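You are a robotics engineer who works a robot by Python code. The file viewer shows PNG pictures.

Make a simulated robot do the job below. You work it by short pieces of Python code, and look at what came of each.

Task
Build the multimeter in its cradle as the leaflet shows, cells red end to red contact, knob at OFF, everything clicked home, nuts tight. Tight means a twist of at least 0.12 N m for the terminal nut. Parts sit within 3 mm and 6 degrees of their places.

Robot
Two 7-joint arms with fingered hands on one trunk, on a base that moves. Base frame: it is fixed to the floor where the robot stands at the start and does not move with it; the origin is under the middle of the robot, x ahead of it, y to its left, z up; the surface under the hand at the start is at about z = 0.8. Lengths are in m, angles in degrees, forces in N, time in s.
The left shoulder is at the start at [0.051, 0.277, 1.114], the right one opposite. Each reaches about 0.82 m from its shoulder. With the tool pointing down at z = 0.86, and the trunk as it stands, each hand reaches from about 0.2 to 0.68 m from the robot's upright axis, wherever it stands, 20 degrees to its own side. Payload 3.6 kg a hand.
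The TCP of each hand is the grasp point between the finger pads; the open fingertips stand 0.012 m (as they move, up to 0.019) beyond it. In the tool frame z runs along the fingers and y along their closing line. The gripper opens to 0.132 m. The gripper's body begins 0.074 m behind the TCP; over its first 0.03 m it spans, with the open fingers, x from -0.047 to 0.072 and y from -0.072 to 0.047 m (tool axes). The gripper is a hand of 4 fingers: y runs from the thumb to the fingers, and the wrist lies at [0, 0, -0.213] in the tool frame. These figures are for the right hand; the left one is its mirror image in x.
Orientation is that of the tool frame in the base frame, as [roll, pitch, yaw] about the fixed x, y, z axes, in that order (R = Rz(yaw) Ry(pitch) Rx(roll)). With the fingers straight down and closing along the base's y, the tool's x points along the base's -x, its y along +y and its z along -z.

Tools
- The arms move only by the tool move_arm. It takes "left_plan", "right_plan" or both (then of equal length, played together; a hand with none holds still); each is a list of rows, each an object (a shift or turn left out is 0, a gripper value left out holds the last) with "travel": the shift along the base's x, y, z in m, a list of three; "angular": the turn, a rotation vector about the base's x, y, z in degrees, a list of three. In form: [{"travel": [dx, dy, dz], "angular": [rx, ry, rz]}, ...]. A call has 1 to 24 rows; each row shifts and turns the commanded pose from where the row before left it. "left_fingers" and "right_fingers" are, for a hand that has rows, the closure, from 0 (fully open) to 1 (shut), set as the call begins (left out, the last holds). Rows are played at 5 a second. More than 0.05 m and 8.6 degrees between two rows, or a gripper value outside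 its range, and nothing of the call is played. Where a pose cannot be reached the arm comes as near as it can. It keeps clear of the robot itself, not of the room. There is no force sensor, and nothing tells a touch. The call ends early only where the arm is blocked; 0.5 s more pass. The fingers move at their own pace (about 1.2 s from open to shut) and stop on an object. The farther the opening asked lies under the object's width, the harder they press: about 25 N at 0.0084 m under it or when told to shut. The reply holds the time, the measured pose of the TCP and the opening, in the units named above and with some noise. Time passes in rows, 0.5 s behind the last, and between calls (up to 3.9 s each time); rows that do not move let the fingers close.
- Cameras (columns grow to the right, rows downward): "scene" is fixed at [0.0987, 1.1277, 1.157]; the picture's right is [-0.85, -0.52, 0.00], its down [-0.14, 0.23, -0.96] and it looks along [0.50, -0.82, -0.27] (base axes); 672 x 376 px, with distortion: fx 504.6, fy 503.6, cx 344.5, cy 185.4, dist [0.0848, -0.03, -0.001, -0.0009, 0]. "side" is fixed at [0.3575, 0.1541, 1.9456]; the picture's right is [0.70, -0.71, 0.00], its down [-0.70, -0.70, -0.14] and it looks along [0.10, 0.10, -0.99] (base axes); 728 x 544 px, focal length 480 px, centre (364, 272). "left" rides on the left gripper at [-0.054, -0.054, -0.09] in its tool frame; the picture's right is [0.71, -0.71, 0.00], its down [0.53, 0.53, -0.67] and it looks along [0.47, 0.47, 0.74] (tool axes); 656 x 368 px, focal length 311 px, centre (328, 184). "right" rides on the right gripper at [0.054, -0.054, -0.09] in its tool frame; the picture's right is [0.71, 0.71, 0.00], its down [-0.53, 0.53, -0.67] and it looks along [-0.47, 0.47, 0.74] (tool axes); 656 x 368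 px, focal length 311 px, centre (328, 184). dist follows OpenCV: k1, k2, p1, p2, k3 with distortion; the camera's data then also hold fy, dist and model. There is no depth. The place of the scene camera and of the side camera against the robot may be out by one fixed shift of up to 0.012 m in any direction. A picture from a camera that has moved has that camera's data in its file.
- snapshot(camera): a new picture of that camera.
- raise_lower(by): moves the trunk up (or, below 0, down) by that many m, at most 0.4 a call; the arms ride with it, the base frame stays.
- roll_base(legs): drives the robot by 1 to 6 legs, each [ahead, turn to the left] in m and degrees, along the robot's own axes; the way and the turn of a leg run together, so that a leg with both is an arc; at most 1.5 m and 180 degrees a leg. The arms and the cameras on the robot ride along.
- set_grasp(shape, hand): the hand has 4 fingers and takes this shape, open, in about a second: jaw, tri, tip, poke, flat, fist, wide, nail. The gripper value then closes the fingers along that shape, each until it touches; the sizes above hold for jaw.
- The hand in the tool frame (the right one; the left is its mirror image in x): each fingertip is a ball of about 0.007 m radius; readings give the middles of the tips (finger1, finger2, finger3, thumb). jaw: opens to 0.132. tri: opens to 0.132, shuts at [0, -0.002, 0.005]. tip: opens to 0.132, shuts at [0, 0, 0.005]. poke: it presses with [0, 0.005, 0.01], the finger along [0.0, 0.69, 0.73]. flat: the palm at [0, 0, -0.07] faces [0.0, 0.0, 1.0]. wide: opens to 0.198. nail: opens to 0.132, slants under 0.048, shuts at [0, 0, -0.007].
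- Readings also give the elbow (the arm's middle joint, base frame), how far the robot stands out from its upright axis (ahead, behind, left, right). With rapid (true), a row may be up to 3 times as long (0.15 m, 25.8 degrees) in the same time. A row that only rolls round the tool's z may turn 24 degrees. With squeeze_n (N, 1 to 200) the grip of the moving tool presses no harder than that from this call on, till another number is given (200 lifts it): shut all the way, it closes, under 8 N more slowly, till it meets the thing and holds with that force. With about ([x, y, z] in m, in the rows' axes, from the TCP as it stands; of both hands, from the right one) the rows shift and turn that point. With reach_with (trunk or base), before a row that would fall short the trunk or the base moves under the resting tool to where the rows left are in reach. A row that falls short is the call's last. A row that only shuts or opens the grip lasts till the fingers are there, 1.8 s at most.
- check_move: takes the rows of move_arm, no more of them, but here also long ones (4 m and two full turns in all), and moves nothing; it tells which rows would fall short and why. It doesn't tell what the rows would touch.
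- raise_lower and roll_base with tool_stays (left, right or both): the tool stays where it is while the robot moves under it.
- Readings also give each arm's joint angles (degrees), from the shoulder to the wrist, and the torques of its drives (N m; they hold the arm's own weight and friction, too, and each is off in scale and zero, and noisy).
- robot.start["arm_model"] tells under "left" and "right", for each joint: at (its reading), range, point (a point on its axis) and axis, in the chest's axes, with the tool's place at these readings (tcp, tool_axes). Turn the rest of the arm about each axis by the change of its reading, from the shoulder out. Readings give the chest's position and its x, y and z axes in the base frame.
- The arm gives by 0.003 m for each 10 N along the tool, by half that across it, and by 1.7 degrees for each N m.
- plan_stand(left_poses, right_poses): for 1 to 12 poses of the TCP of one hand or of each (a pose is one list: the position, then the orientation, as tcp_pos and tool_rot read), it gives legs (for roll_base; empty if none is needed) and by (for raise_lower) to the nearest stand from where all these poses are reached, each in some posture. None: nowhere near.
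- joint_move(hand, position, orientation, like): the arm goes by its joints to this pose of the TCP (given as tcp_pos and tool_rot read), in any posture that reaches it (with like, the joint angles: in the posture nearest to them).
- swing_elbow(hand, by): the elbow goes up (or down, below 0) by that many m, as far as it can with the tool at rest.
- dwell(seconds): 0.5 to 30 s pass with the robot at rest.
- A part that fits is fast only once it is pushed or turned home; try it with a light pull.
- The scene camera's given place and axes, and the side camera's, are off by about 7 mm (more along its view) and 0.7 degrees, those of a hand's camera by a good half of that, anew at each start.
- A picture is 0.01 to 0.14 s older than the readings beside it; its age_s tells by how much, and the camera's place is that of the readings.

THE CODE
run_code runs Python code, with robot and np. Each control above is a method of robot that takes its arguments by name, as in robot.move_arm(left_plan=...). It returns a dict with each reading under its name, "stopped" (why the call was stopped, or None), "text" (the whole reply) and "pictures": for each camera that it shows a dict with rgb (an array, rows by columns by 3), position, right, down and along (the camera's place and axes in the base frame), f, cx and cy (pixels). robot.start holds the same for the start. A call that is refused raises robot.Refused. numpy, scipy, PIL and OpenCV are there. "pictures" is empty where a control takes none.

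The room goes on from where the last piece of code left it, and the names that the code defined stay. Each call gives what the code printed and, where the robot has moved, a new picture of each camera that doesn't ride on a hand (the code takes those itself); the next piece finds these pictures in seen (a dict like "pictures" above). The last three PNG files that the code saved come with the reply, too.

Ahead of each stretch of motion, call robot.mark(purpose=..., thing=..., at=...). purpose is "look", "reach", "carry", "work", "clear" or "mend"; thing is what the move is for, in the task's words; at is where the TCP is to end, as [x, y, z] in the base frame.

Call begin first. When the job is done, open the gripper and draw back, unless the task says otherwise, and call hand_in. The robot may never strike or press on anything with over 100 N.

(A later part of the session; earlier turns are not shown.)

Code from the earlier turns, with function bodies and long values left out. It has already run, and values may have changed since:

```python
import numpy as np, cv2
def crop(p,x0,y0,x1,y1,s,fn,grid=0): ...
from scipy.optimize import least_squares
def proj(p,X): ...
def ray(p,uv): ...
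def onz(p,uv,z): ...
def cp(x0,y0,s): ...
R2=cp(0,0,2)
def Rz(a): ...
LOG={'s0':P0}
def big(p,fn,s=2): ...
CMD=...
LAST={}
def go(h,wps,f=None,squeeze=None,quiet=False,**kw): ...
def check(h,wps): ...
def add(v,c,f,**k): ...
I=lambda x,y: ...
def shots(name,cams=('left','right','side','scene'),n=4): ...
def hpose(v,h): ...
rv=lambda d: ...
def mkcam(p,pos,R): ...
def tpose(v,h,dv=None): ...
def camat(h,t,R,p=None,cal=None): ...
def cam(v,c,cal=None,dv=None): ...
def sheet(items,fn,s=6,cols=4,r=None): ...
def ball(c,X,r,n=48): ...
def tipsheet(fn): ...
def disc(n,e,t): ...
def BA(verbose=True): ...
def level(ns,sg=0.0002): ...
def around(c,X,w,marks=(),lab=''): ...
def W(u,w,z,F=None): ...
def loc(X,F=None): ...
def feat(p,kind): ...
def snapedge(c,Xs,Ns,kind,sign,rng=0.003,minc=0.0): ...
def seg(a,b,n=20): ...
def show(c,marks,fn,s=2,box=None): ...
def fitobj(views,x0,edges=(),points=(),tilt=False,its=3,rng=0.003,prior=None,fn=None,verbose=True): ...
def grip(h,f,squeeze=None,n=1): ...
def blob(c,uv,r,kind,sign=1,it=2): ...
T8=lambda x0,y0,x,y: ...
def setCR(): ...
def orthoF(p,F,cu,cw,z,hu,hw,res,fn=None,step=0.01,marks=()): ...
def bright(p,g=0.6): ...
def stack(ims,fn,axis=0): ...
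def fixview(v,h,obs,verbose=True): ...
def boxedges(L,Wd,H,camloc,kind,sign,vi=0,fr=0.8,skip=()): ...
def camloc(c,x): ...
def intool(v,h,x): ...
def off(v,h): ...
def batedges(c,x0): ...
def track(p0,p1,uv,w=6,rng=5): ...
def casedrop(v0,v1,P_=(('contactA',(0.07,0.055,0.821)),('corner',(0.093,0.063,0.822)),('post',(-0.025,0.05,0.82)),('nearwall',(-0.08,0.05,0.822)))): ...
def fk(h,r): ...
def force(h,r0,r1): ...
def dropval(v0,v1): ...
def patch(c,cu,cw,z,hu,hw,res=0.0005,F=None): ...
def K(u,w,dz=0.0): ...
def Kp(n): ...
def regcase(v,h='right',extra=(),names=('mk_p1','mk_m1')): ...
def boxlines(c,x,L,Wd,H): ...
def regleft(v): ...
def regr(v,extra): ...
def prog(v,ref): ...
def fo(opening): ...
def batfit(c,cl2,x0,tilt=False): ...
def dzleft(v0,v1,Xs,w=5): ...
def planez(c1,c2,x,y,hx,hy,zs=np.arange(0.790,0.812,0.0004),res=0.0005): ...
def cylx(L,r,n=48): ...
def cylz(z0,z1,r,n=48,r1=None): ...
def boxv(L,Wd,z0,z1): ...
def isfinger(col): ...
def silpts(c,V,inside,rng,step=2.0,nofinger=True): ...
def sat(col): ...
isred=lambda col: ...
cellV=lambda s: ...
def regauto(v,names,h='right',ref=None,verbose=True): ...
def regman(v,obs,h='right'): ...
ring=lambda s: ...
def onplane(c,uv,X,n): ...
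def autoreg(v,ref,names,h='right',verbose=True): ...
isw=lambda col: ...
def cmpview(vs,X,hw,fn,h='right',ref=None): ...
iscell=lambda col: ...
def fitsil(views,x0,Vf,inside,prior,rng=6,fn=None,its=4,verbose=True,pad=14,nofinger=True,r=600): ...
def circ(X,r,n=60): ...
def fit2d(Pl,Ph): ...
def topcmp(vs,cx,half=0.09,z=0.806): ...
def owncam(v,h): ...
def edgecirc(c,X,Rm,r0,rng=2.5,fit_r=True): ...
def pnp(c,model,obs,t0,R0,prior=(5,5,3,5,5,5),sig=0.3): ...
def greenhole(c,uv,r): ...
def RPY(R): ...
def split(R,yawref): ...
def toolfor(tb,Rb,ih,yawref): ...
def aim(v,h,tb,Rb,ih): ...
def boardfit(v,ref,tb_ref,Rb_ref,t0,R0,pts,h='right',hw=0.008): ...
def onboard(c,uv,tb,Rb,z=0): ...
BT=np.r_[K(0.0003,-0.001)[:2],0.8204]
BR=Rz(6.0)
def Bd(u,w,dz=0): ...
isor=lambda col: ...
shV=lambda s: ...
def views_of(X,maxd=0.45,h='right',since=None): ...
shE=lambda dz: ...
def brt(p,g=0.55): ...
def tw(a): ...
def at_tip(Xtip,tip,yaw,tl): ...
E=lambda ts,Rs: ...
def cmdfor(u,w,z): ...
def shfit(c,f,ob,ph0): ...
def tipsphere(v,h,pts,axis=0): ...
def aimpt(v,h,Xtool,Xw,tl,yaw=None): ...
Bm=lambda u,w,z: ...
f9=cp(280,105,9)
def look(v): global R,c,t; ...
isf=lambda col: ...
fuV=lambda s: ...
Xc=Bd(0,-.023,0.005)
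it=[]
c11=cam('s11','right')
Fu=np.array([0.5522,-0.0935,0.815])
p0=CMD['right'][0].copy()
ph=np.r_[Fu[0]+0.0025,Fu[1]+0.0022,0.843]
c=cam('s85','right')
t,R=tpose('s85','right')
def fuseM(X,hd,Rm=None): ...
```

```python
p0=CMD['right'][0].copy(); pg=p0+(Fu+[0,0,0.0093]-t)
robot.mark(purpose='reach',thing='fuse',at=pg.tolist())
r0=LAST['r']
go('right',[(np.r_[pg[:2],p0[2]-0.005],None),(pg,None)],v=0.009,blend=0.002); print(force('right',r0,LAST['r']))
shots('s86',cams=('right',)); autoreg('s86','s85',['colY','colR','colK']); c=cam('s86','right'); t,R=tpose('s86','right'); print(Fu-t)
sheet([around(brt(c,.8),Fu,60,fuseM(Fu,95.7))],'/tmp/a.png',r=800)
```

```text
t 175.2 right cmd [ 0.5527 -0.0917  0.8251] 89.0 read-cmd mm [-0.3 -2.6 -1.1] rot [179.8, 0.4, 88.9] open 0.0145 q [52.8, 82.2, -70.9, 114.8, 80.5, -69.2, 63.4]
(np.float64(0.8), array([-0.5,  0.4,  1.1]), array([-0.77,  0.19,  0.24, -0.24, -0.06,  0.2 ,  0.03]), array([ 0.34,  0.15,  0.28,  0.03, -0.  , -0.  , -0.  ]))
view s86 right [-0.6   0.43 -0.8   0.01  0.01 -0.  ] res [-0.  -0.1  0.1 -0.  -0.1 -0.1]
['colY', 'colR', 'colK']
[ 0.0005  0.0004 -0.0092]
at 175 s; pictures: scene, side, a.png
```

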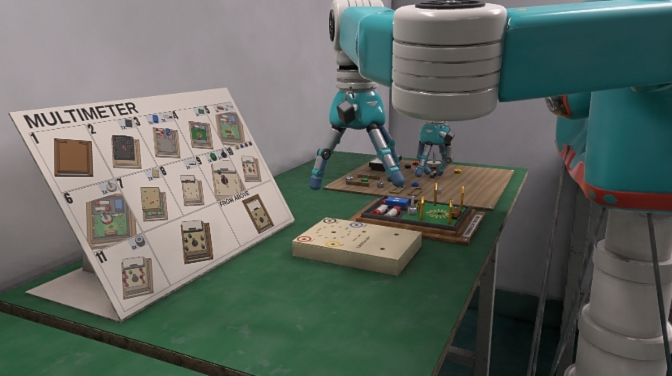

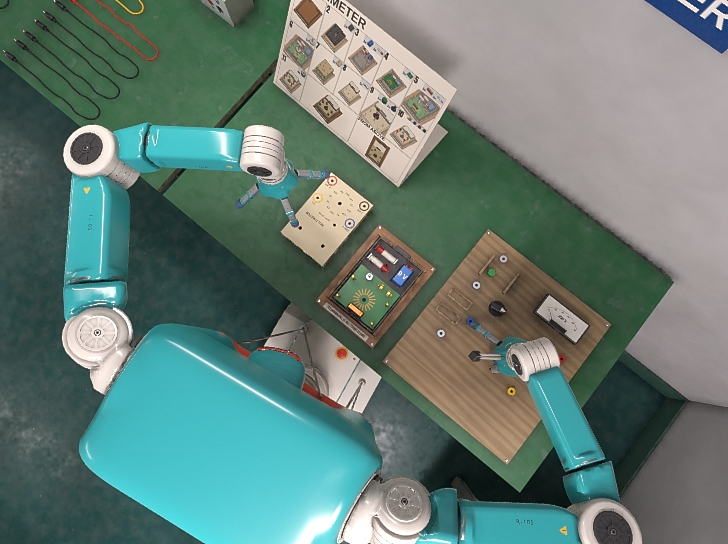

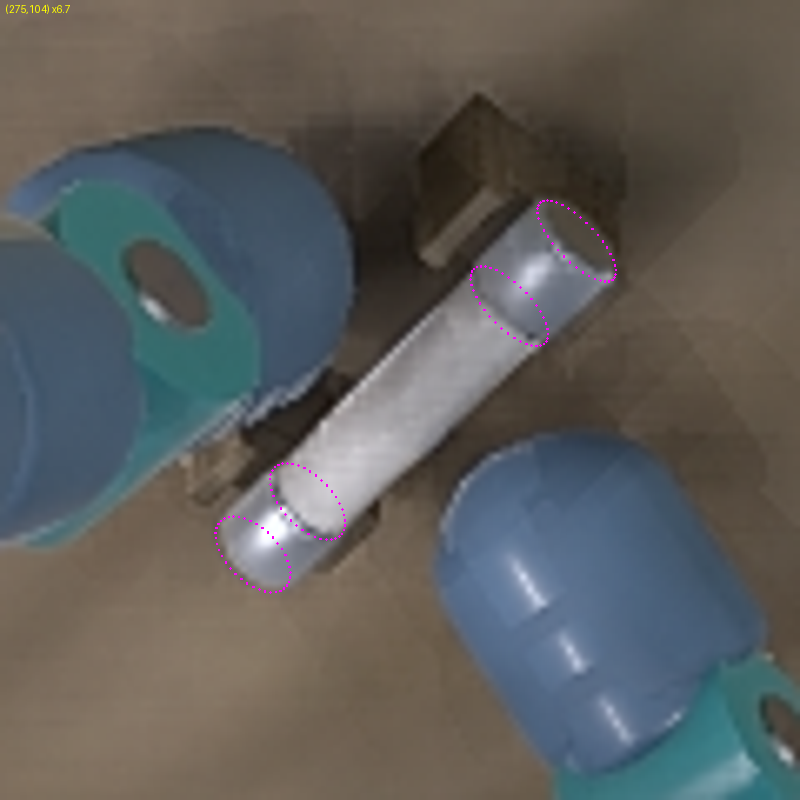

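```python
grip('right',1.0,4)
shots('s87',cams=('right',))
robot.mark(purpose='carry',thing='fuse',at=Bd(0,-.023,.025).tolist())
go('right',[(pg+[0,0,0.022],None)],v=0.009)
shots('s88',cams=('right',)); print(LAST['r']['right_fingertips'])
sheet([(brt(LOG[v]['right'],.8),(275,104,395,224),[],v) for v in('s87','s88')],'/tmp/a.png',r=840)
```

```text
t 176.5 right cmd [ 0.5527 -0.0917  0.8251] 89.0 read-cmd mm [-0.2 -2.6 -0.9] rot [179.8, 0.4, 88.9] open 0.0019 q [52.8, 82.2, -70.8, 114.8, 80.4, -69.2, 63.3]
tips [[0.0898, 0.0003, -0.0042], [0.0003, 0.007, 0.0048], [-0.0881, -0.0007, -0.0035], [0.0004, -0.0081, 0.0045]]
t 177.7 right cmd [ 0.5527 -0.0917  0.8471] 89.0 read-cmd mm [-0.2 -2.7  0.1] rot [179.9, 0.3, 88.9] open 0.0015 q [54.4, 83.9, -69.4, 116.4, 82.8, -71.3, 63.2]
[[0.0834, -0.0006, -0.0002], [0.0003, 0.007, 0.0048], [-0.0852, -0.0001, 0.0003], [0.0004, -0.0081, 0.0045]]
at 178 s; pictures: scene, side, a.png
```

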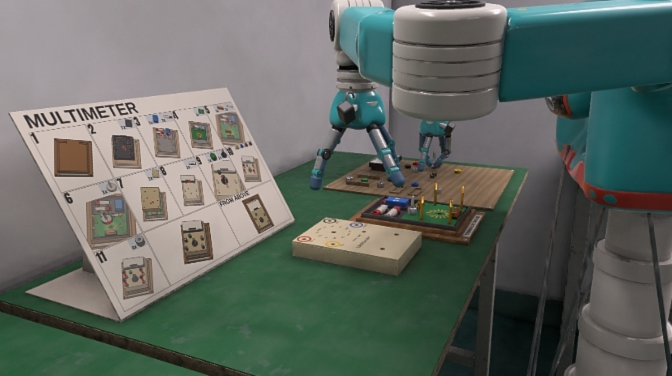

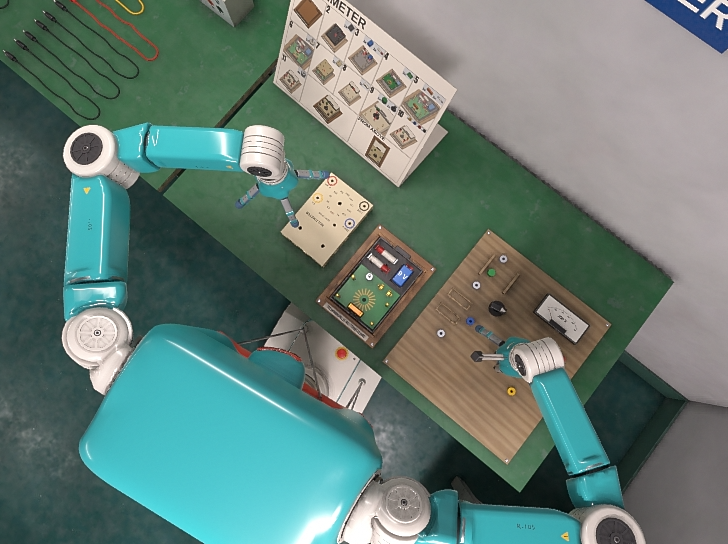

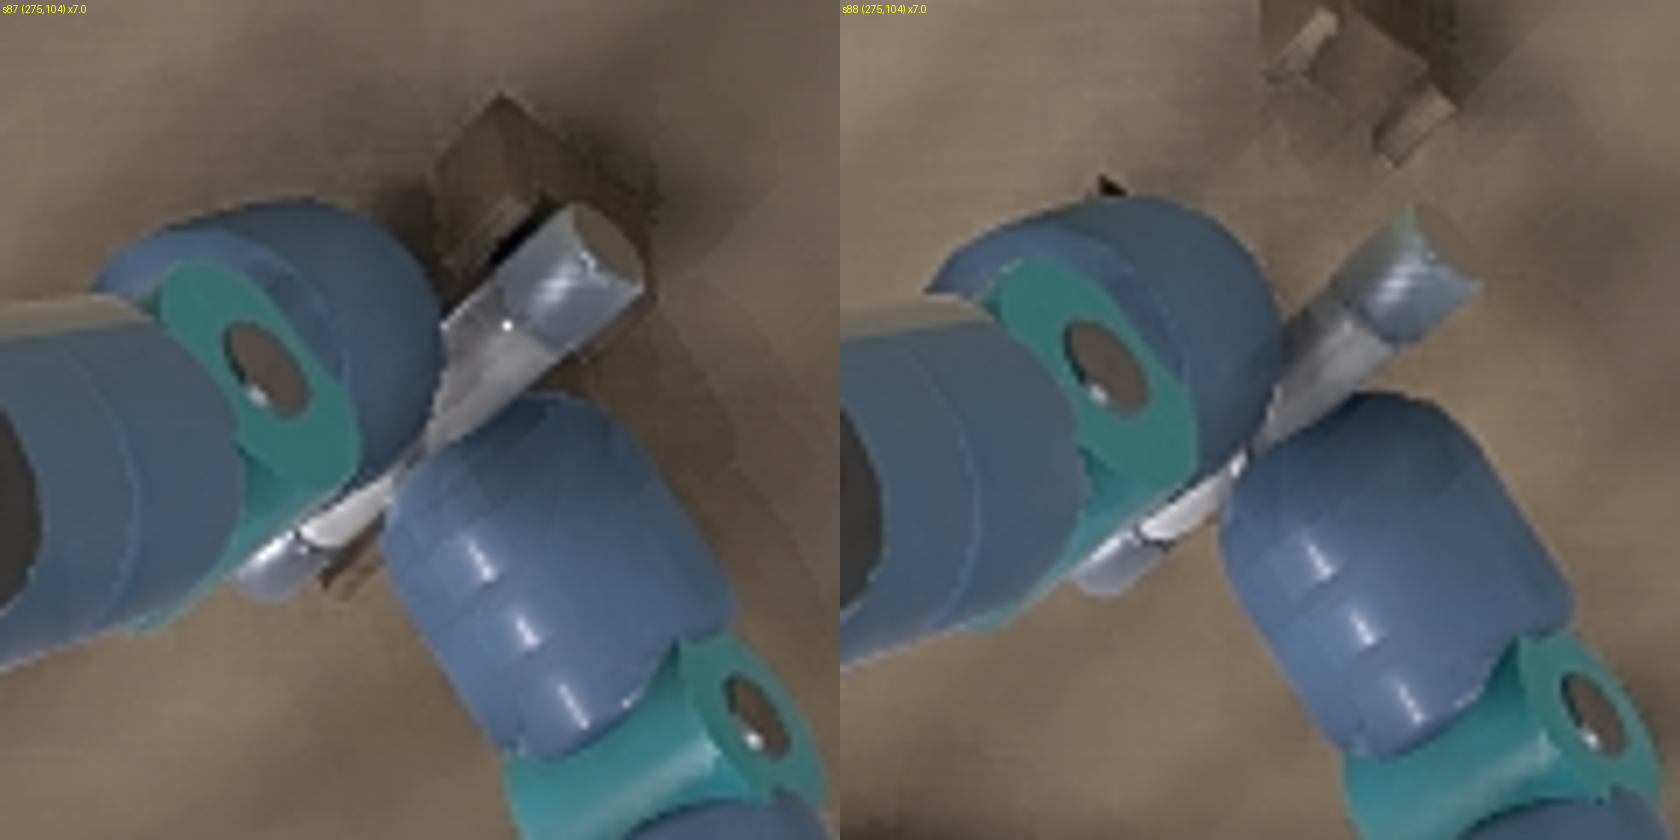

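```python
autoreg('s87','s85',['colY','colR','colK']); c=cam('s87','right'); t,R=tpose('s87','right')
f7=cp(275,104,7)
e1=onz(c,f7(608,247),0.815); e2=onz(c,f7(264,563),0.815); hd=np.degrees(np.arctan2(*(e1-e2)[[1,0]])); Fc=e1-Rz(hd)@[0.016,0,0]; print(np.linalg.norm(e1-e2),hd,Fc)
IH=(R.T@(Fc-t),R.T@Rz(hd)); print(IH[0])
t8,R8=tpose('s88','right')
sheet([(brt(c,.8),(275,104,395,224),[proj(c,m) for m in fuseM(Fc,hd)],''),(brt(LOG['s88']['right'],.8),(275,104,395,224),[proj(cam('s88','right'),m) for m in fuseM(t8+R8@IH[0],0,R8@IH[1])],'')],'/tmp/b.png',r=700)
t1,y1,tl1=toolfor(Bd(0,-.023,0.020),Rz(96.0),IH,90); print(t1,y1,tl1)
p1=t1-np.array([-0.0005,-0.0018,0]); p0=CMD['right'][0].copy()
go('right',[(np.r_[p0[0]-0.01,p0[1]+0.03,0.897],y1),(np.r_[p1[:2],0.90],y1),(p1,y1)],v=0.04,blend=0.022)
shots('s89'); big(LOG['s89']['right'],'/tmp/a.png')
```

```text
view s87 right [-0.61  0.41 -0.67  0.01  0.   -0.01] res [-0.  -0.1 -0.  -0.1]
['colY', 'colR']
0.031257773189397695 94.0489019741963 [ 0.5518 -0.0933  0.815 ]
[0.0006 0.     0.0096]
[0.4645 0.2039 0.85  ] 90.79805862612159 (np.float64(-0.31975126268838183), np.float64(-0.11019236454049788))
t 180.3 right cmd [0.465  0.2057 0.85  ] 90.8 read-cmd mm [ 1.1 -2.3 -0.5] rot [179.9, 0.4, 90.8] open 0.0015 q [71.3, 34.6, -74.4, 108.8, 75.0, -87.6, 102.6]
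at 180 s; pictures: scene, side, b.png, a.png
```

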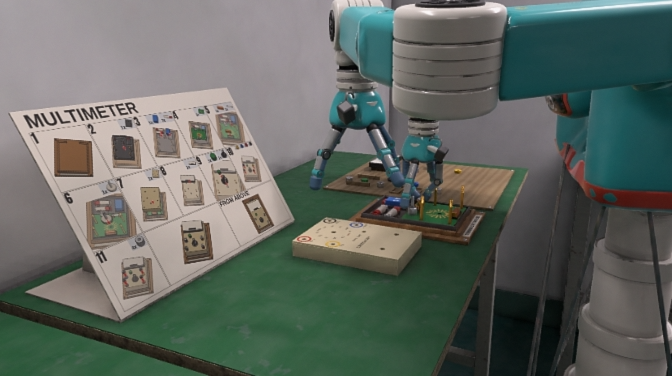

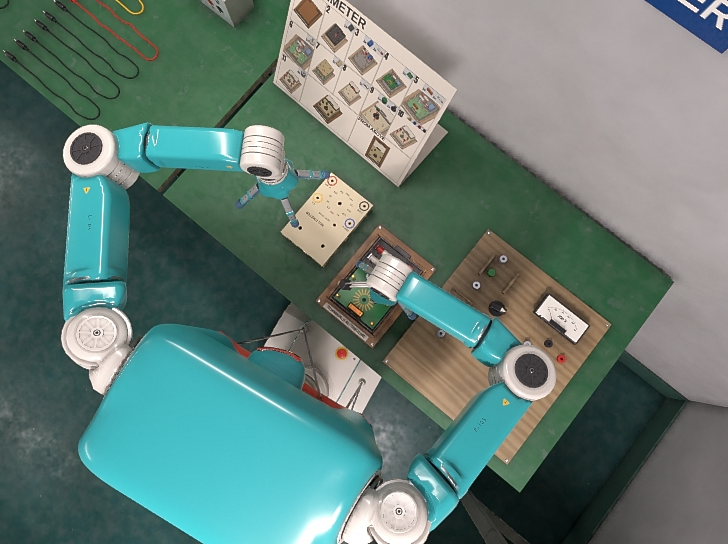

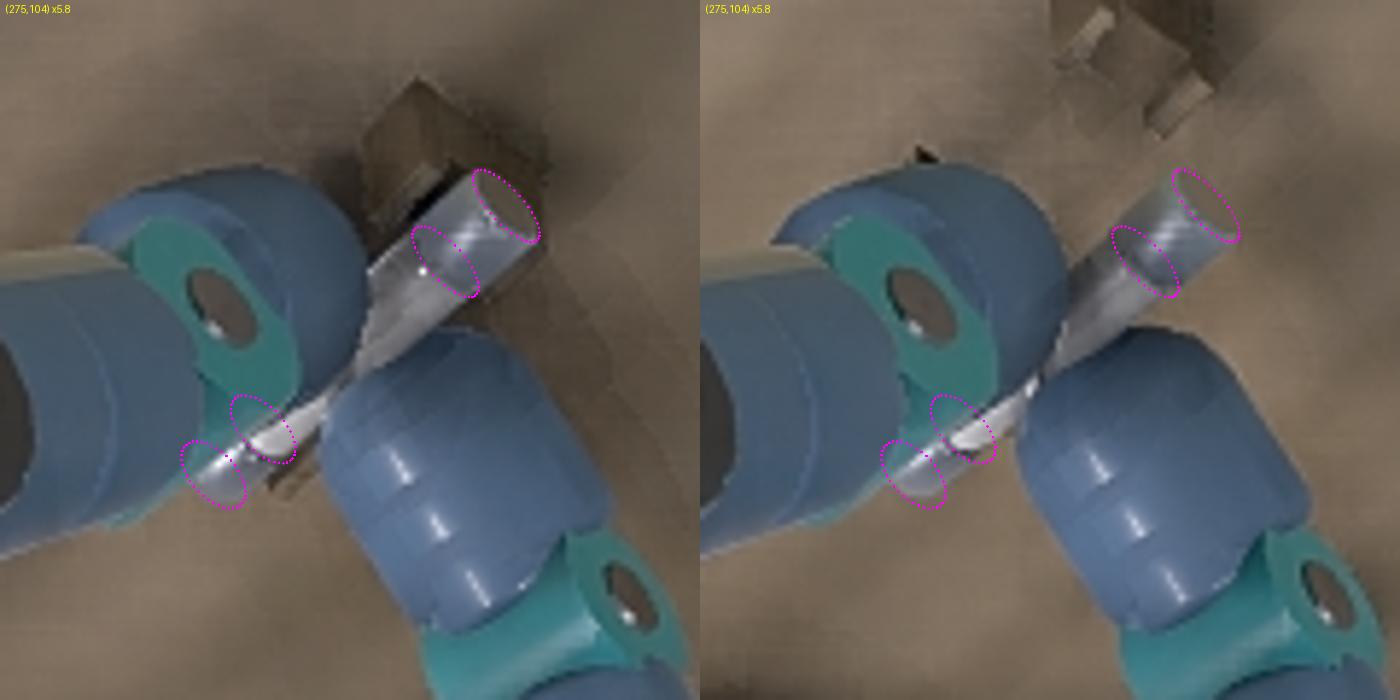

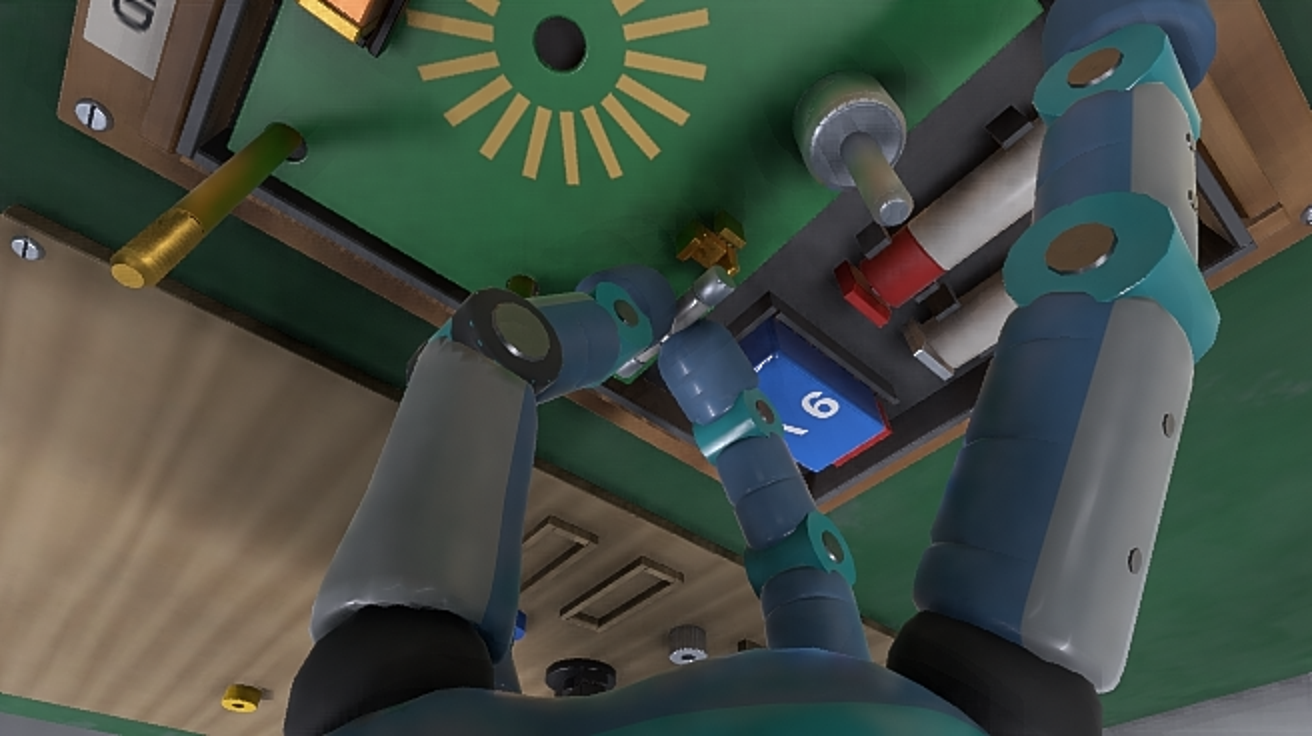

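```python
regman('s89',{'cr_nr':(91,115),'tray_nl':(25,248),'post_nr':(127,274),'colY':(240,704),'nutB':(688,656)})
c=cam('s89','right'); t,R=tpose('s89','right'); print(off('s89','right'))
for lab,u,z in(('nr',(228,147),0),('c',(559,44),0),('pot',(896,209),.0375),('fl',(1043,12),0)): print(lab,np.round(onboard(c,R2(*u),BT,BR,z)*1e3,1))
print('fuse',np.round(BR.T@(t+R@IH[0]-BT)*1e3,1),RPY(R@IH[1]))
crop(brt(c,.6),300,90,400,200,10,'/tmp/a.png',10)
```

```text
view s89 right [-0.15 -0.81 -0.37  0.05 -0.21  0.03] res [ 0.7  0.4  1.1 -0.3 -1.5 -0.  -1.   0.1  0.4 -0.3]
[-0.0005 -0.0037 -0.0003]
nr [-87.4 -58.5   0. ]
c [-47.4  -0.2   0. ]
pot [ 1.5 24.2 37.5]
fl [14.4 58.3  0. ]
fuse [ -0.2 -24.9  19.7] [-0.07 -0.1  96.01]
at 180 s; pictures: a.png
```

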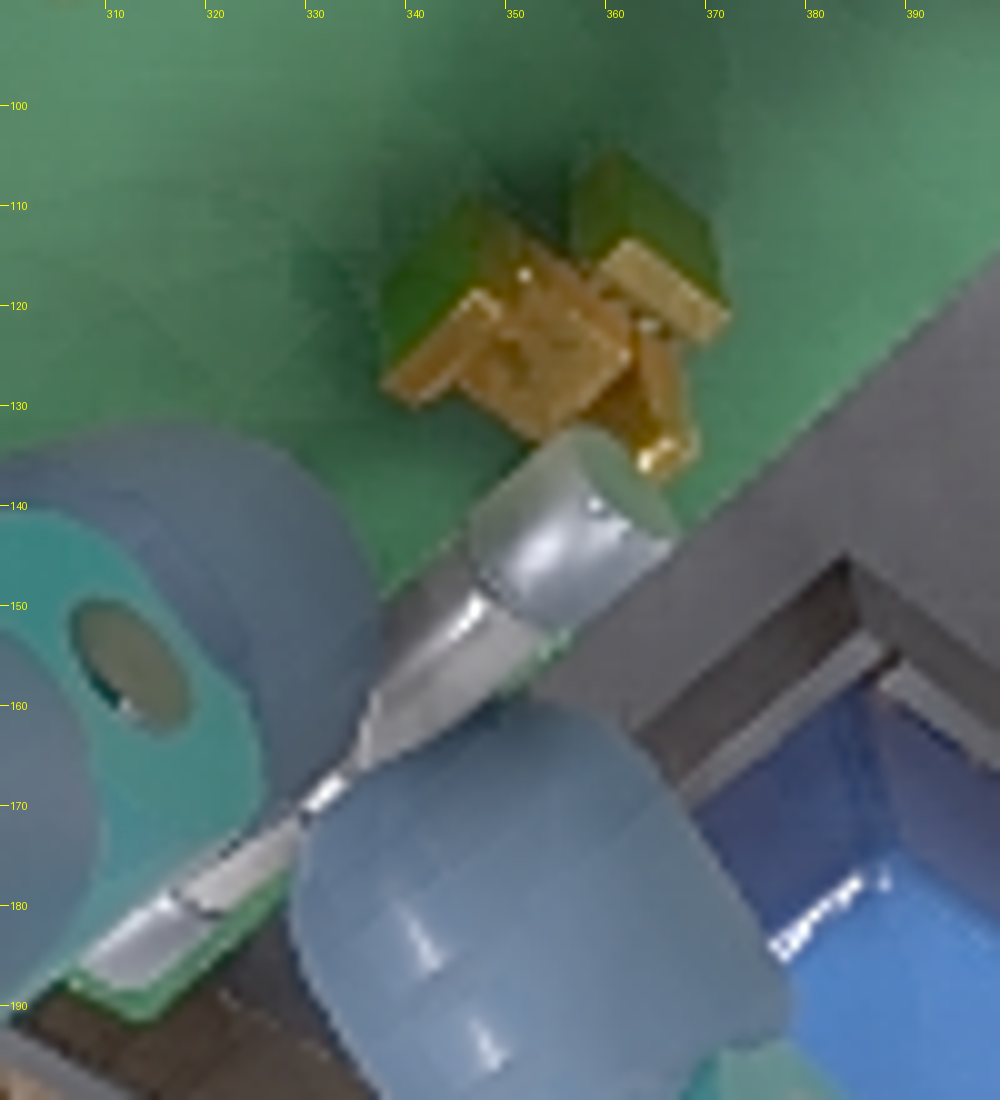

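```python
fixview('s89','right',[(Bd(-.0883,-.0584),R2(228,147)),(Bd(-.0478,0),R2(559,44)),(Bd(.001,.024,.0375),R2(896,209)),(Bd(.0133,.0583),R2(1043,12)),(Bd(.0133,-.0584),cp(300,90,10)(140,1024))])
c=cam('s89','right'); t,R=tpose('s89','right'); print(off('s89','right'))
g=cp(300,90,10)
def vert(c,ub,ut):
    b=onboard(c,ub,BT,BR,0); s=least_squares(lambda z:proj(c,Bd(b[0],b[1],z[0]*1e-3))-np.array(ut),[5]); return np.round(b*1e3,1),np.round(s.x,1),np.round(s.fun,1)
print('stop',vert(c,g(620,148),g(630,240)))
print('jaw',vert(c,g(477,195),g(483,290)))
for lab,u,z in(('stop far',(733,318),8.5),('stop inner near',(597,268),8.5),('stop inner far',(703,343),8.5),('nearjaw r',(380,385),9),('nearjaw l',(483,290),9),('farjaw l',(697,440),9),('blk far l',(630,355),3),('blk near l',(522,272),3),('blk far r',(540,440),3),('blk far l',(630,355),4),('blk near l',(522,272),4)):
    print(lab,np.round(onboard(c,g(*u),BT,BR,z*1e-3)*1e3,1))
print('fuse',np.round(BR.T@(t+R@IH[0]-BT)*1e3,1),RPY(R@IH[1]))
sheet([(brt(c,.7),(290,100,390,200),[proj(c,m) for m in fuseM(t+R@IH[0],0,R@IH[1])+fuseM(Bd(0,-.023,.0065),96)],'')],'/tmp/a.png',r=900)
```

```text
view s89 right [-0.74 -0.87 -0.64  0.02  0.04 -0.03] res [-0.2 -0.2  1.   0.2 -0.1  0.9 -0.3 -0.7 -0.2 -0.3]
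[-0.0011 -0.0038 -0.0006]
stop (array([-2.8, -4.5,  0. ]), array([7.8]), array([ 0.5, -0.1]))
jaw (array([ -6. , -10.1,   0. ]), array([8.]), array([ 0.3, -0. ]))
stop far [ 2.6 -4.3  8.5]
stop inner near [-3.4 -6.3  8.5]
stop inner far [ 2.5 -6.   8.5]
nearjaw r [ -6.8 -16.    9. ]
nearjaw l [-6.5 -9.8  9. ]
farjaw l [ 5.4 -9.3  9. ]
blk far l [  3.2 -10.4   3. ]
blk near l [ -3.2 -10.5   3. ]
blk far r [  3.2 -16.2   3. ]
blk far l [  2.7 -10.1   4. ]
blk near l [ -3.7 -10.1   4. ]
fuse [ -0.8 -24.9  19.4] [ 0.18 -0.1  95.95]
at 180 s; pictures: a.png
```

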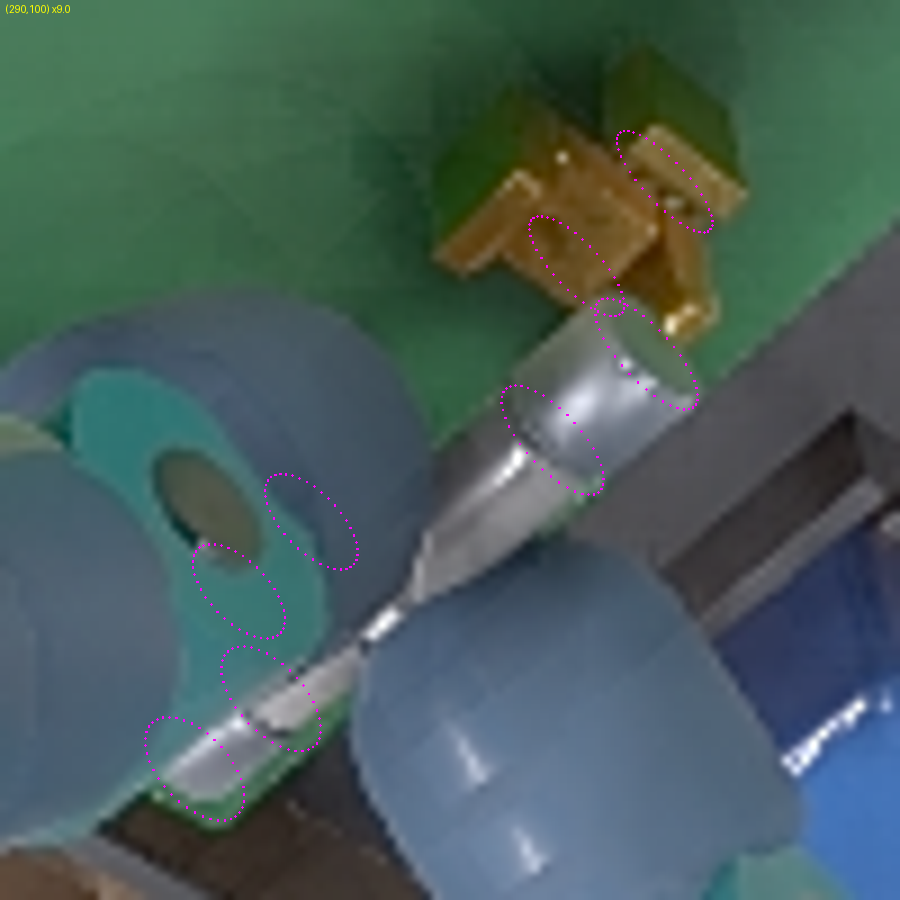

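```python
IH=(IH[0]+R.T@BR@[-0.00025,0,0],R.T@Rz(-1)@R@IH[1])
a=aim('s89','right',Bd(0,-.024,.014),Rz(96),IH); b=aim('s89','right',Bd(0,-.024,.0075),Rz(96),IH)
r0=LAST['r']
go('right',[a,b],v=0.004); print(force('right',r0,LAST['r']))
FIX=['cr_nr','tray_nl','colY','nutB']
def flook(v):
    global c,t,R
    shots(v,cams=('right','scene')); autoreg(v,'s89',FIX,verbose=False); c=cam(v,'right'); t,R=tpose(v,'right')
    print('off',off(v,'right'),'fuse',np.round(BR.T@(t+R@IH[0]-BT)*1e3,1))
    pts=[[-.048+.021*np.cos(a),.021*np.sin(a),0] for a in np.radians([30,0,-30,-60,-90,-120])]
    show(brt(c,.7),[proj(c,m) for m in fuseM(t+R@IH[0],0,R@IH[1])]+[proj(c,X) for X in(Bd(-.0883,-.0584),Bd(-.0478,0),Bd(.001,.024,.0375),Bd(.0133,.0583))],'/tmp/a.png',s=3,box=(60,0,560,260))
    sheet([(brt(c,.7),(285,105,385,205),[],v)],'/tmp/b.png',r=800)
flook('s90')
```

```text
t 181.5 right cmd [0.4659 0.2068 0.8381] 91.8 read-cmd mm [ 0.5 -1.3  1. ] rot [179.9, 0.2, 91.7] open 0.0011 q [71.2, 34.0, -76.2, 107.7, 74.0, -85.8, 101.5]
(np.float64(6.0), array([2.3, 0.6, 4.7]), array([-1.54, -0.96, -2.56,  0.52,  0.26,  0.  ,  0.06]), array([ 0.34,  0.02,  0.3 ,  0.08, -0.  , -0.  ,  0.  ]))
off [-0.0009 -0.0016  0.0014] fuse [  0.4 -21.8   9.4]
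at 182 s; pictures: scene, side, a.png, b.png
```

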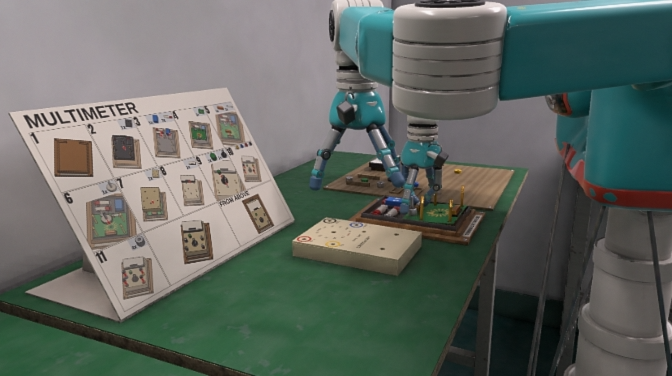

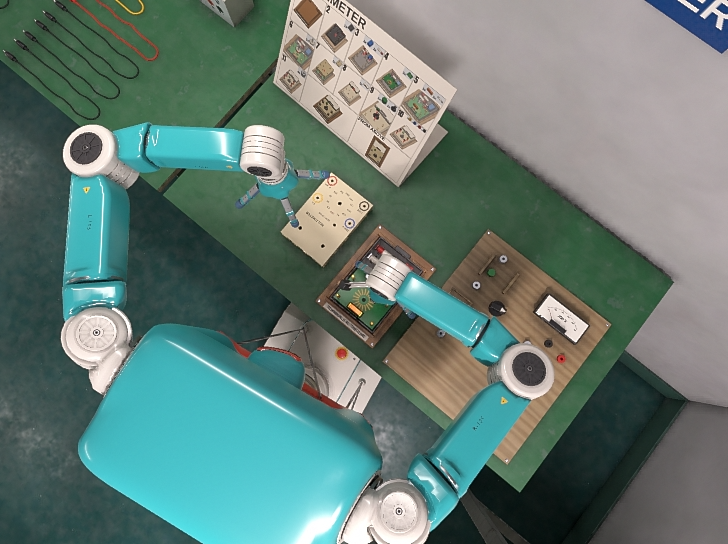

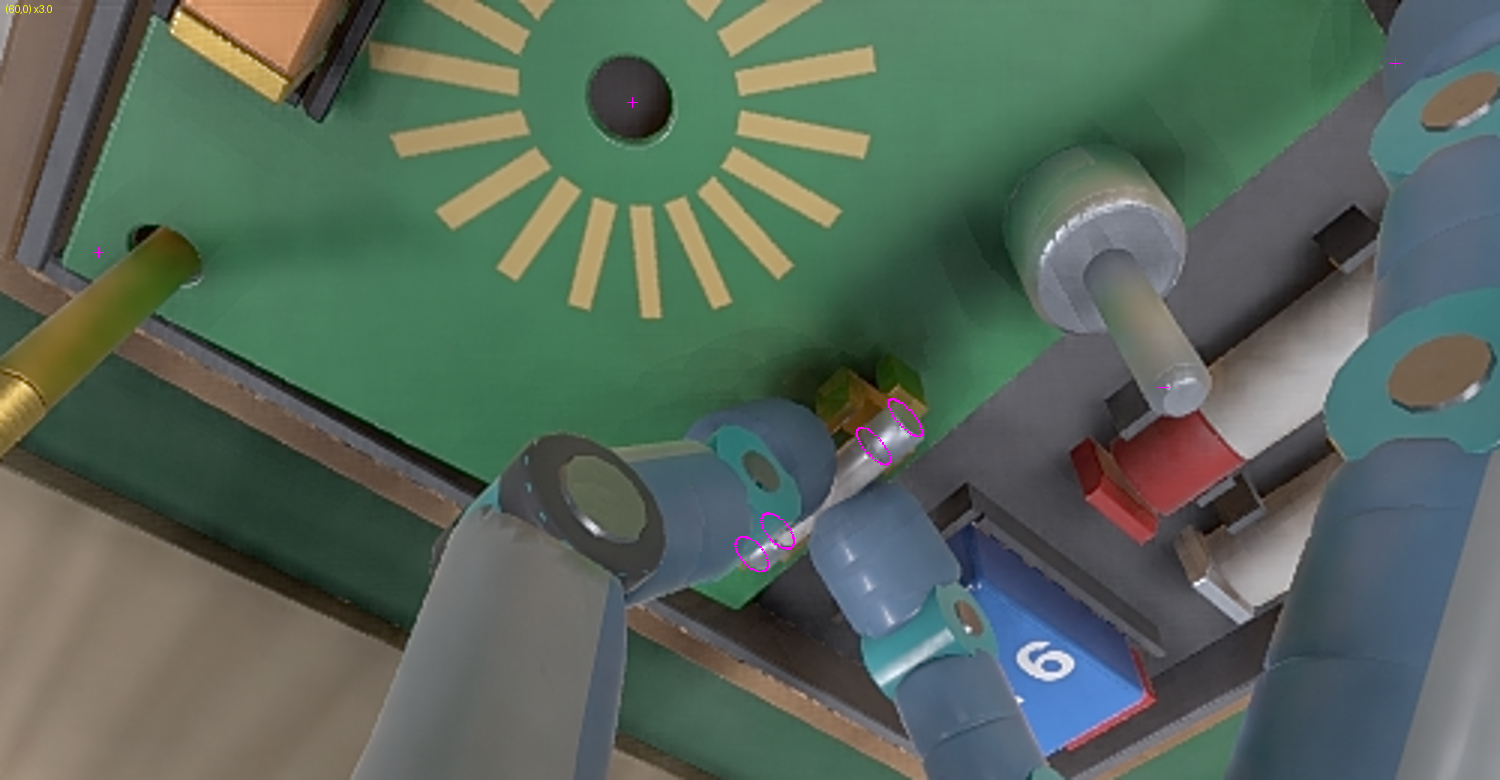

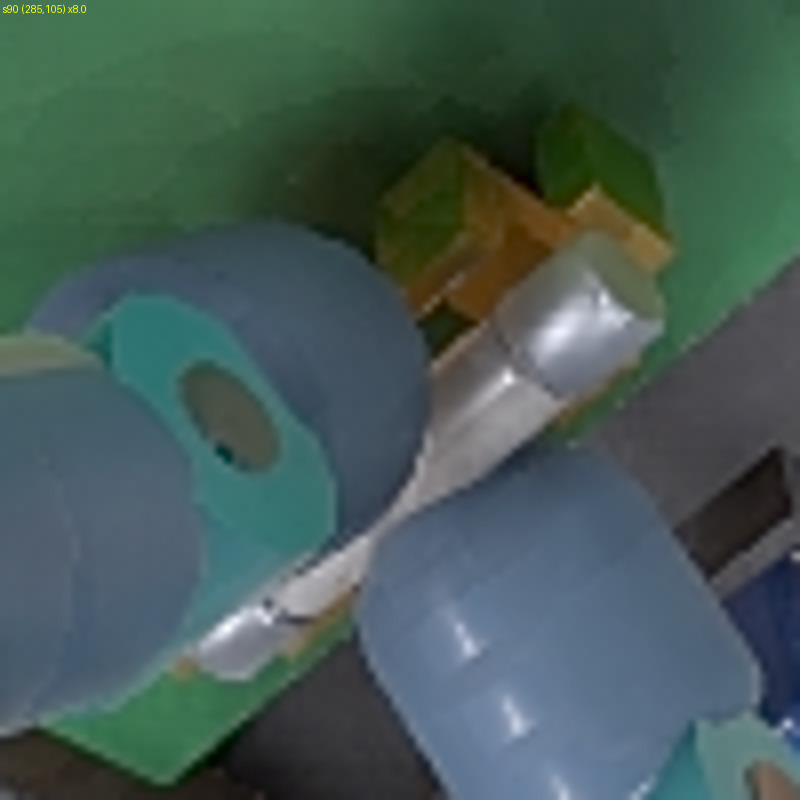

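```python
p0=CMD['right'][0].copy()
robot.mark(purpose='carry',thing='fuse',at=(p0+BR@[-0.0003,-0.0022,-0.001]).tolist())
go('right',[(p0+BR@[0,-0.0005,0.0055],None),(p0+BR@[-0.0003,-0.0018,0.0045],None)],v=0.003); print(force('right',r0,LAST['r']))
flook('s91')
```

```text
t 182.6 right cmd [0.4658 0.2049 0.8426] 91.8 read-cmd mm [-0.6 -1.4  0.5] rot [179.9, 0.2, 91.7] open 0.0009 q [71.4, 34.4, -75.9, 108.0, 74.5, -86.1, 101.5]
(np.float64(4.6), array([ 1.4, -2.1,  5.3]), array([-1.13, -1.79, -1.76, -0.13,  0.12, -0.01,  0.01]), array([ 0.34,  0.03,  0.3 ,  0.07, -0.  , -0.  ,  0.  ]))
off [-0.0009 -0.0016  0.0003] fuse [  0.1 -23.6  12.9]
at 183 s; pictures: scene, side, a.png, b.png
```

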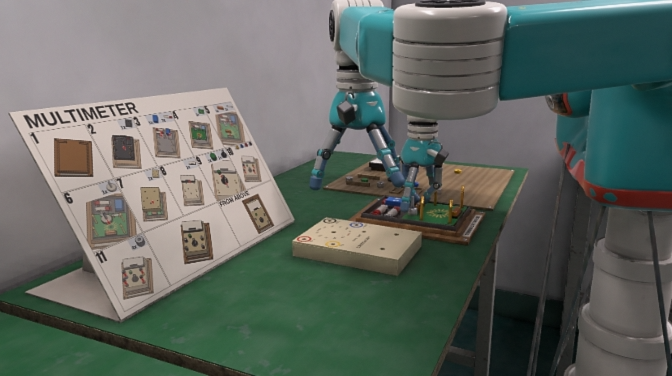

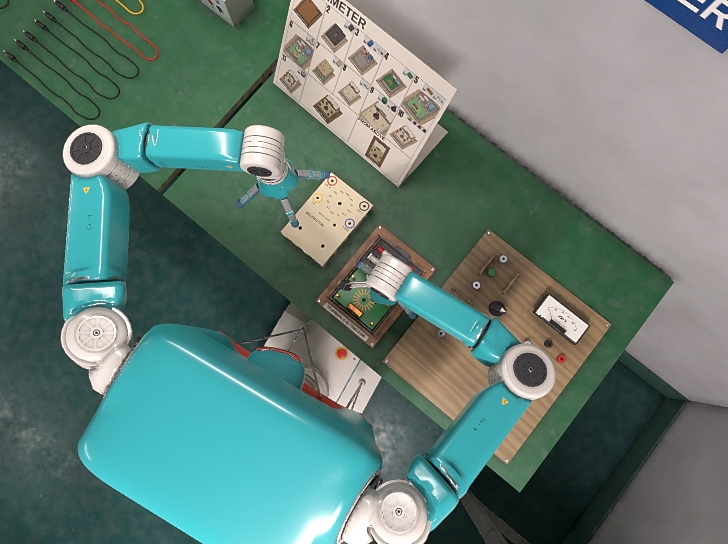

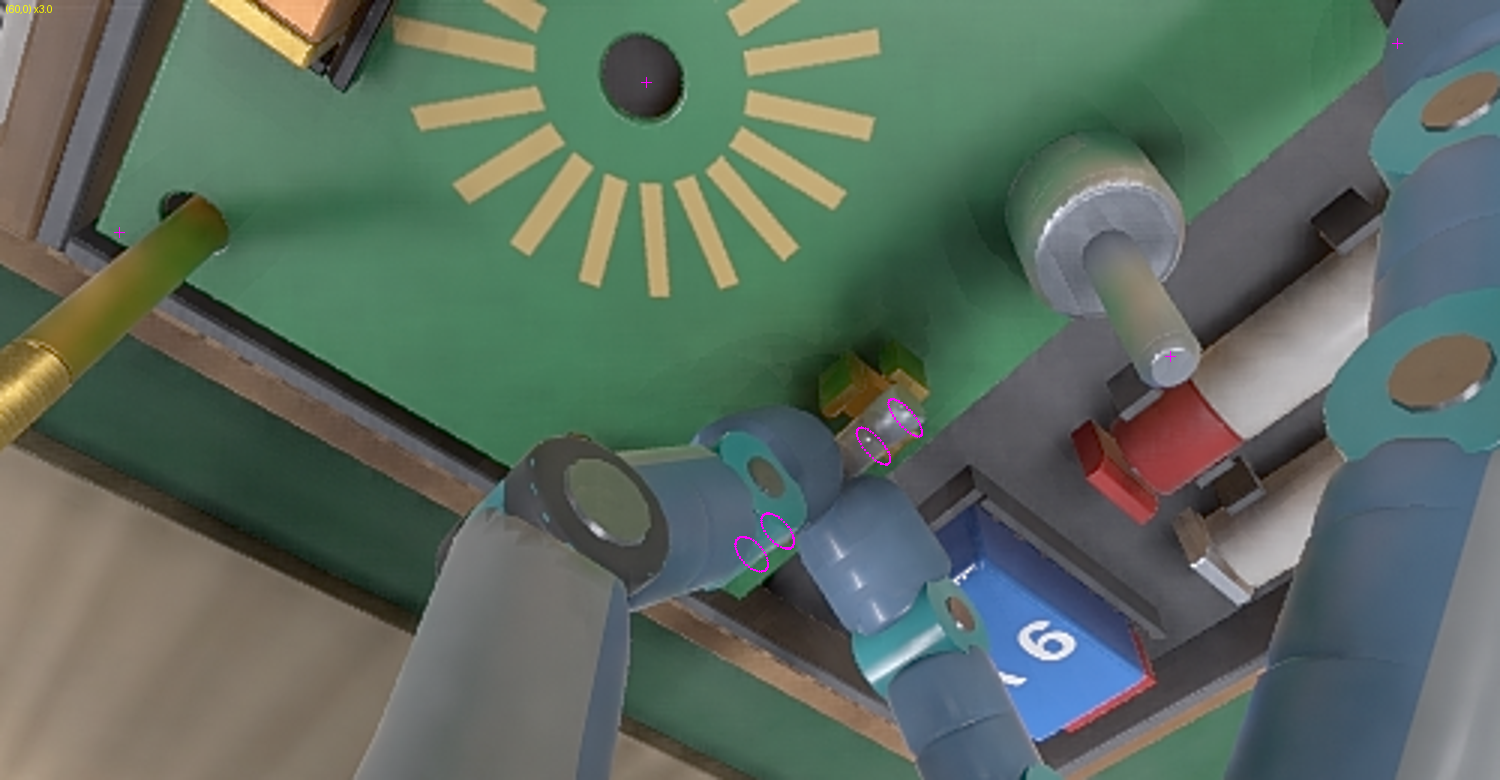

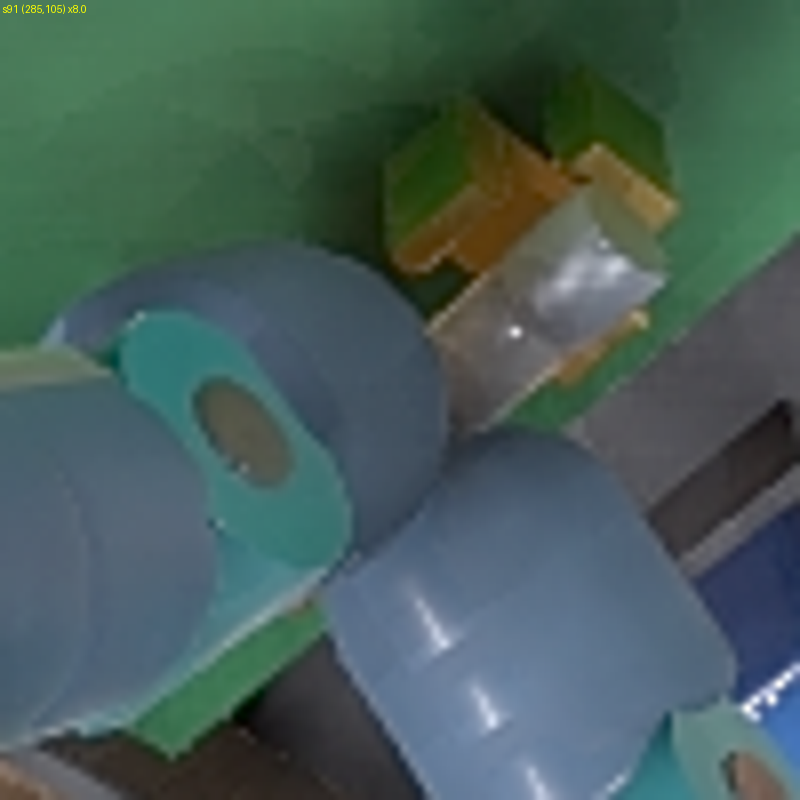

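```python
f3=cp(60,0,3); f8=cp(285,105,8)
BM2={'cnr':[-.0883,-.0584,0],'c':[-.0478,0,0],'pot':[.001,.024,.0375],'cfr':[.0133,-.0584,0],'stop':[.003,-.0045,.0078],'stopb':[-.0028,-.0045,0]}
for v,ob,fe in(('s90',{'cnr':f3(62,263),'c':f3(630,100),'pot':f3(1184,388),'cfr':f8(165,786),'stop':f8(676,248),'stopb':f8(572,103)},f8(628,283)),('s91',{'cnr':f3(96,224),'c':f3(642,78),'pot':f3(1174,366),'cfr':f8(175,757),'stop':f8(682,207),'stopb':f8(585,66)},f8(628,232))):
    cc=cam(v,'right'); tb,Rb=pnp(cc,BM2,ob,BT,BR); print(v,np.round(BR.T@(tb-BT)*1e3,1),RPY(BR.T@Rb))
    d=Rb.T@ray(cc,fe); o=Rb.T@(cc['position']-tb)
    for u in(-.001,0,.001): print('  end centre',np.round((o+d*(u-o[0])/d[0])*1e3,1))
print(LAST['r']['right_fingertips'])
sheet([around(cam(v,'scene'),Bd(-.03,0,0.01),40,[],v) for v in('s90','s91')],'/tmp/a.png',r=800)
```

```text
pnp d [-0.75  0.63 -0.73 -0.99  4.38 -0.46] sd [0.1  0.1  0.23 0.15 0.17 0.1 ] res [ 0.1  0.2  0.  -0.1 -0.   0.2 -0.5  0.4 -0.  -0.2  0.2 -0.6]
s90 [-0.7  0.7 -0.7] [-0.55  4.46 -0.48]
  end centre [-1.  -5.1 13.5]
  end centre [ 0.  -5.8 12. ]
  end centre [ 1.  -6.4 10.4]
pnp d [-0.87 -0.04  0.88  0.21  1.44 -0.83] sd [0.11 0.11 0.25 0.15 0.16 0.1 ] res [ 0.1  0.3  0.1 -0.3 -0.   0.  -0.7 -0.  -0.1  0.4  0.2 -0.4]
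s91 [-0.9  0.1  0.9] [ 0.34  1.42 -0.83]
  end centre [-1.  -5.1 12.9]
  end centre [ 0.  -5.8 11.2]
  end centre [ 1.  -6.5  9.4]
[[0.0834, -0.0006, -0.0002], [0.0004, 0.0043, 0.0035], [-0.0852, -0.0001, 0.0003], [-0.0001, -0.0056, 0.0055]]
at 183 s; pictures: a.png
```

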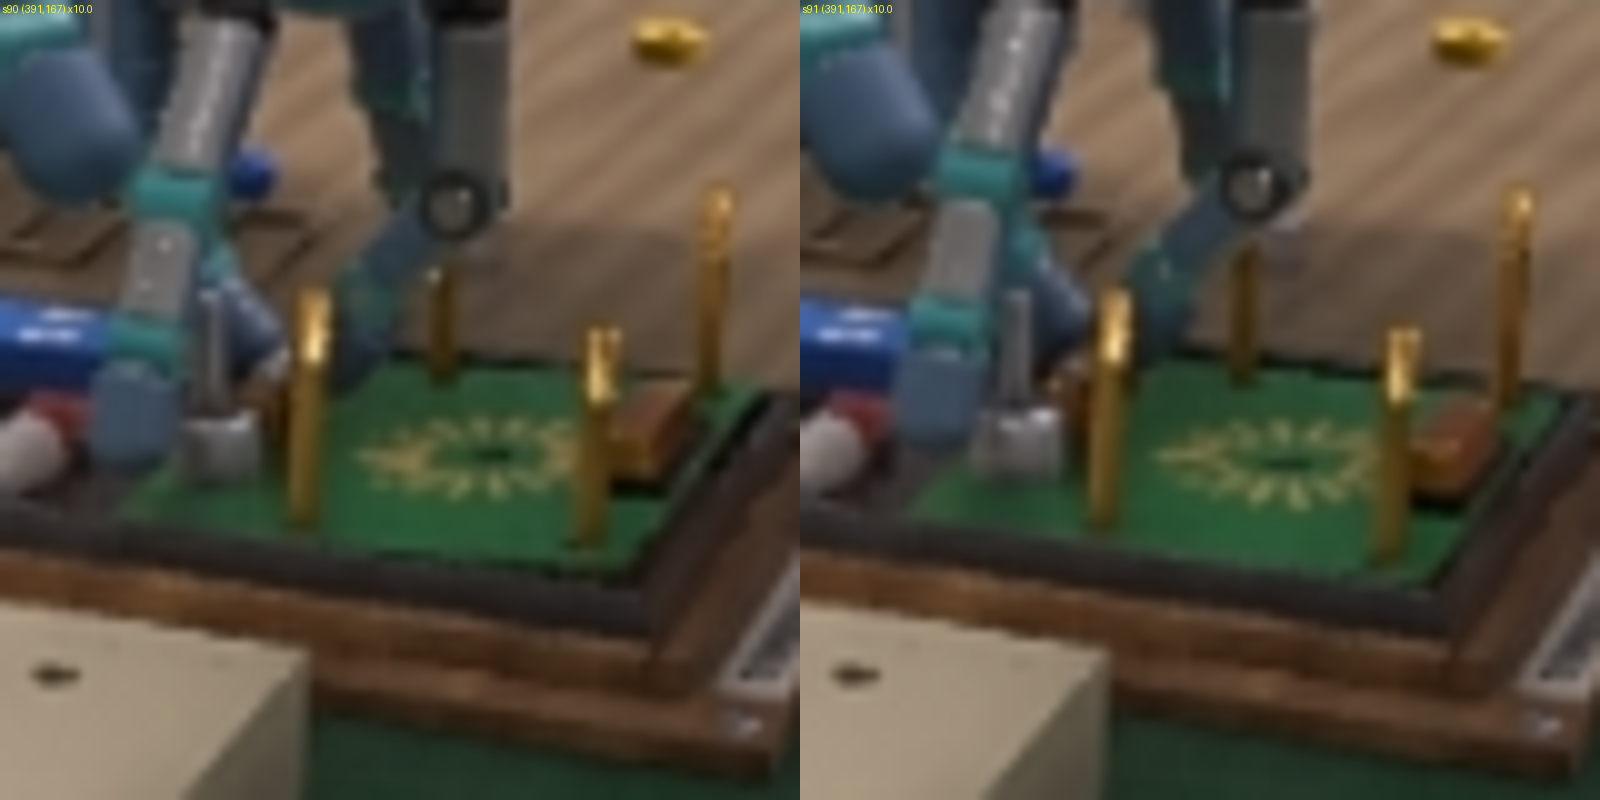

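```python
p0=CMD['right'][0].copy()
robot.mark(purpose='mend',thing='fuse',at=(p0+BR@[0,-0.003,-0.001]).tolist())
go('right',[(p0+BR@[0,-0.0005,-0.0008],None),(p0+BR@[0,-0.003,-0.0012],None)],v=0.0015); print(force('right',r0,LAST['r']))
flook('s92')
```

```text
t 184.0 right cmd [0.4661 0.2019 0.8414] 91.8 read-cmd mm [-0.6 -0.5  0.5] rot [179.8, 0.1, 91.7] open 0.0009 q [71.0, 34.9, -75.9, 108.8, 74.1, -85.9, 101.6]
(np.float64(7.3), array([3.2, 4.4, 3.4]), array([-1.88, -0.04, -3.19,  0.72,  0.68, -0.77,  0.09]), array([ 0.34,  0.03,  0.3 ,  0.08, -0.  , -0.  ,  0.  ]))
off [-0.002  -0.0011  0.0004] fuse [ -1.  -26.   11.8]
at 184 s; pictures: scene, side, a.png, b.png
```

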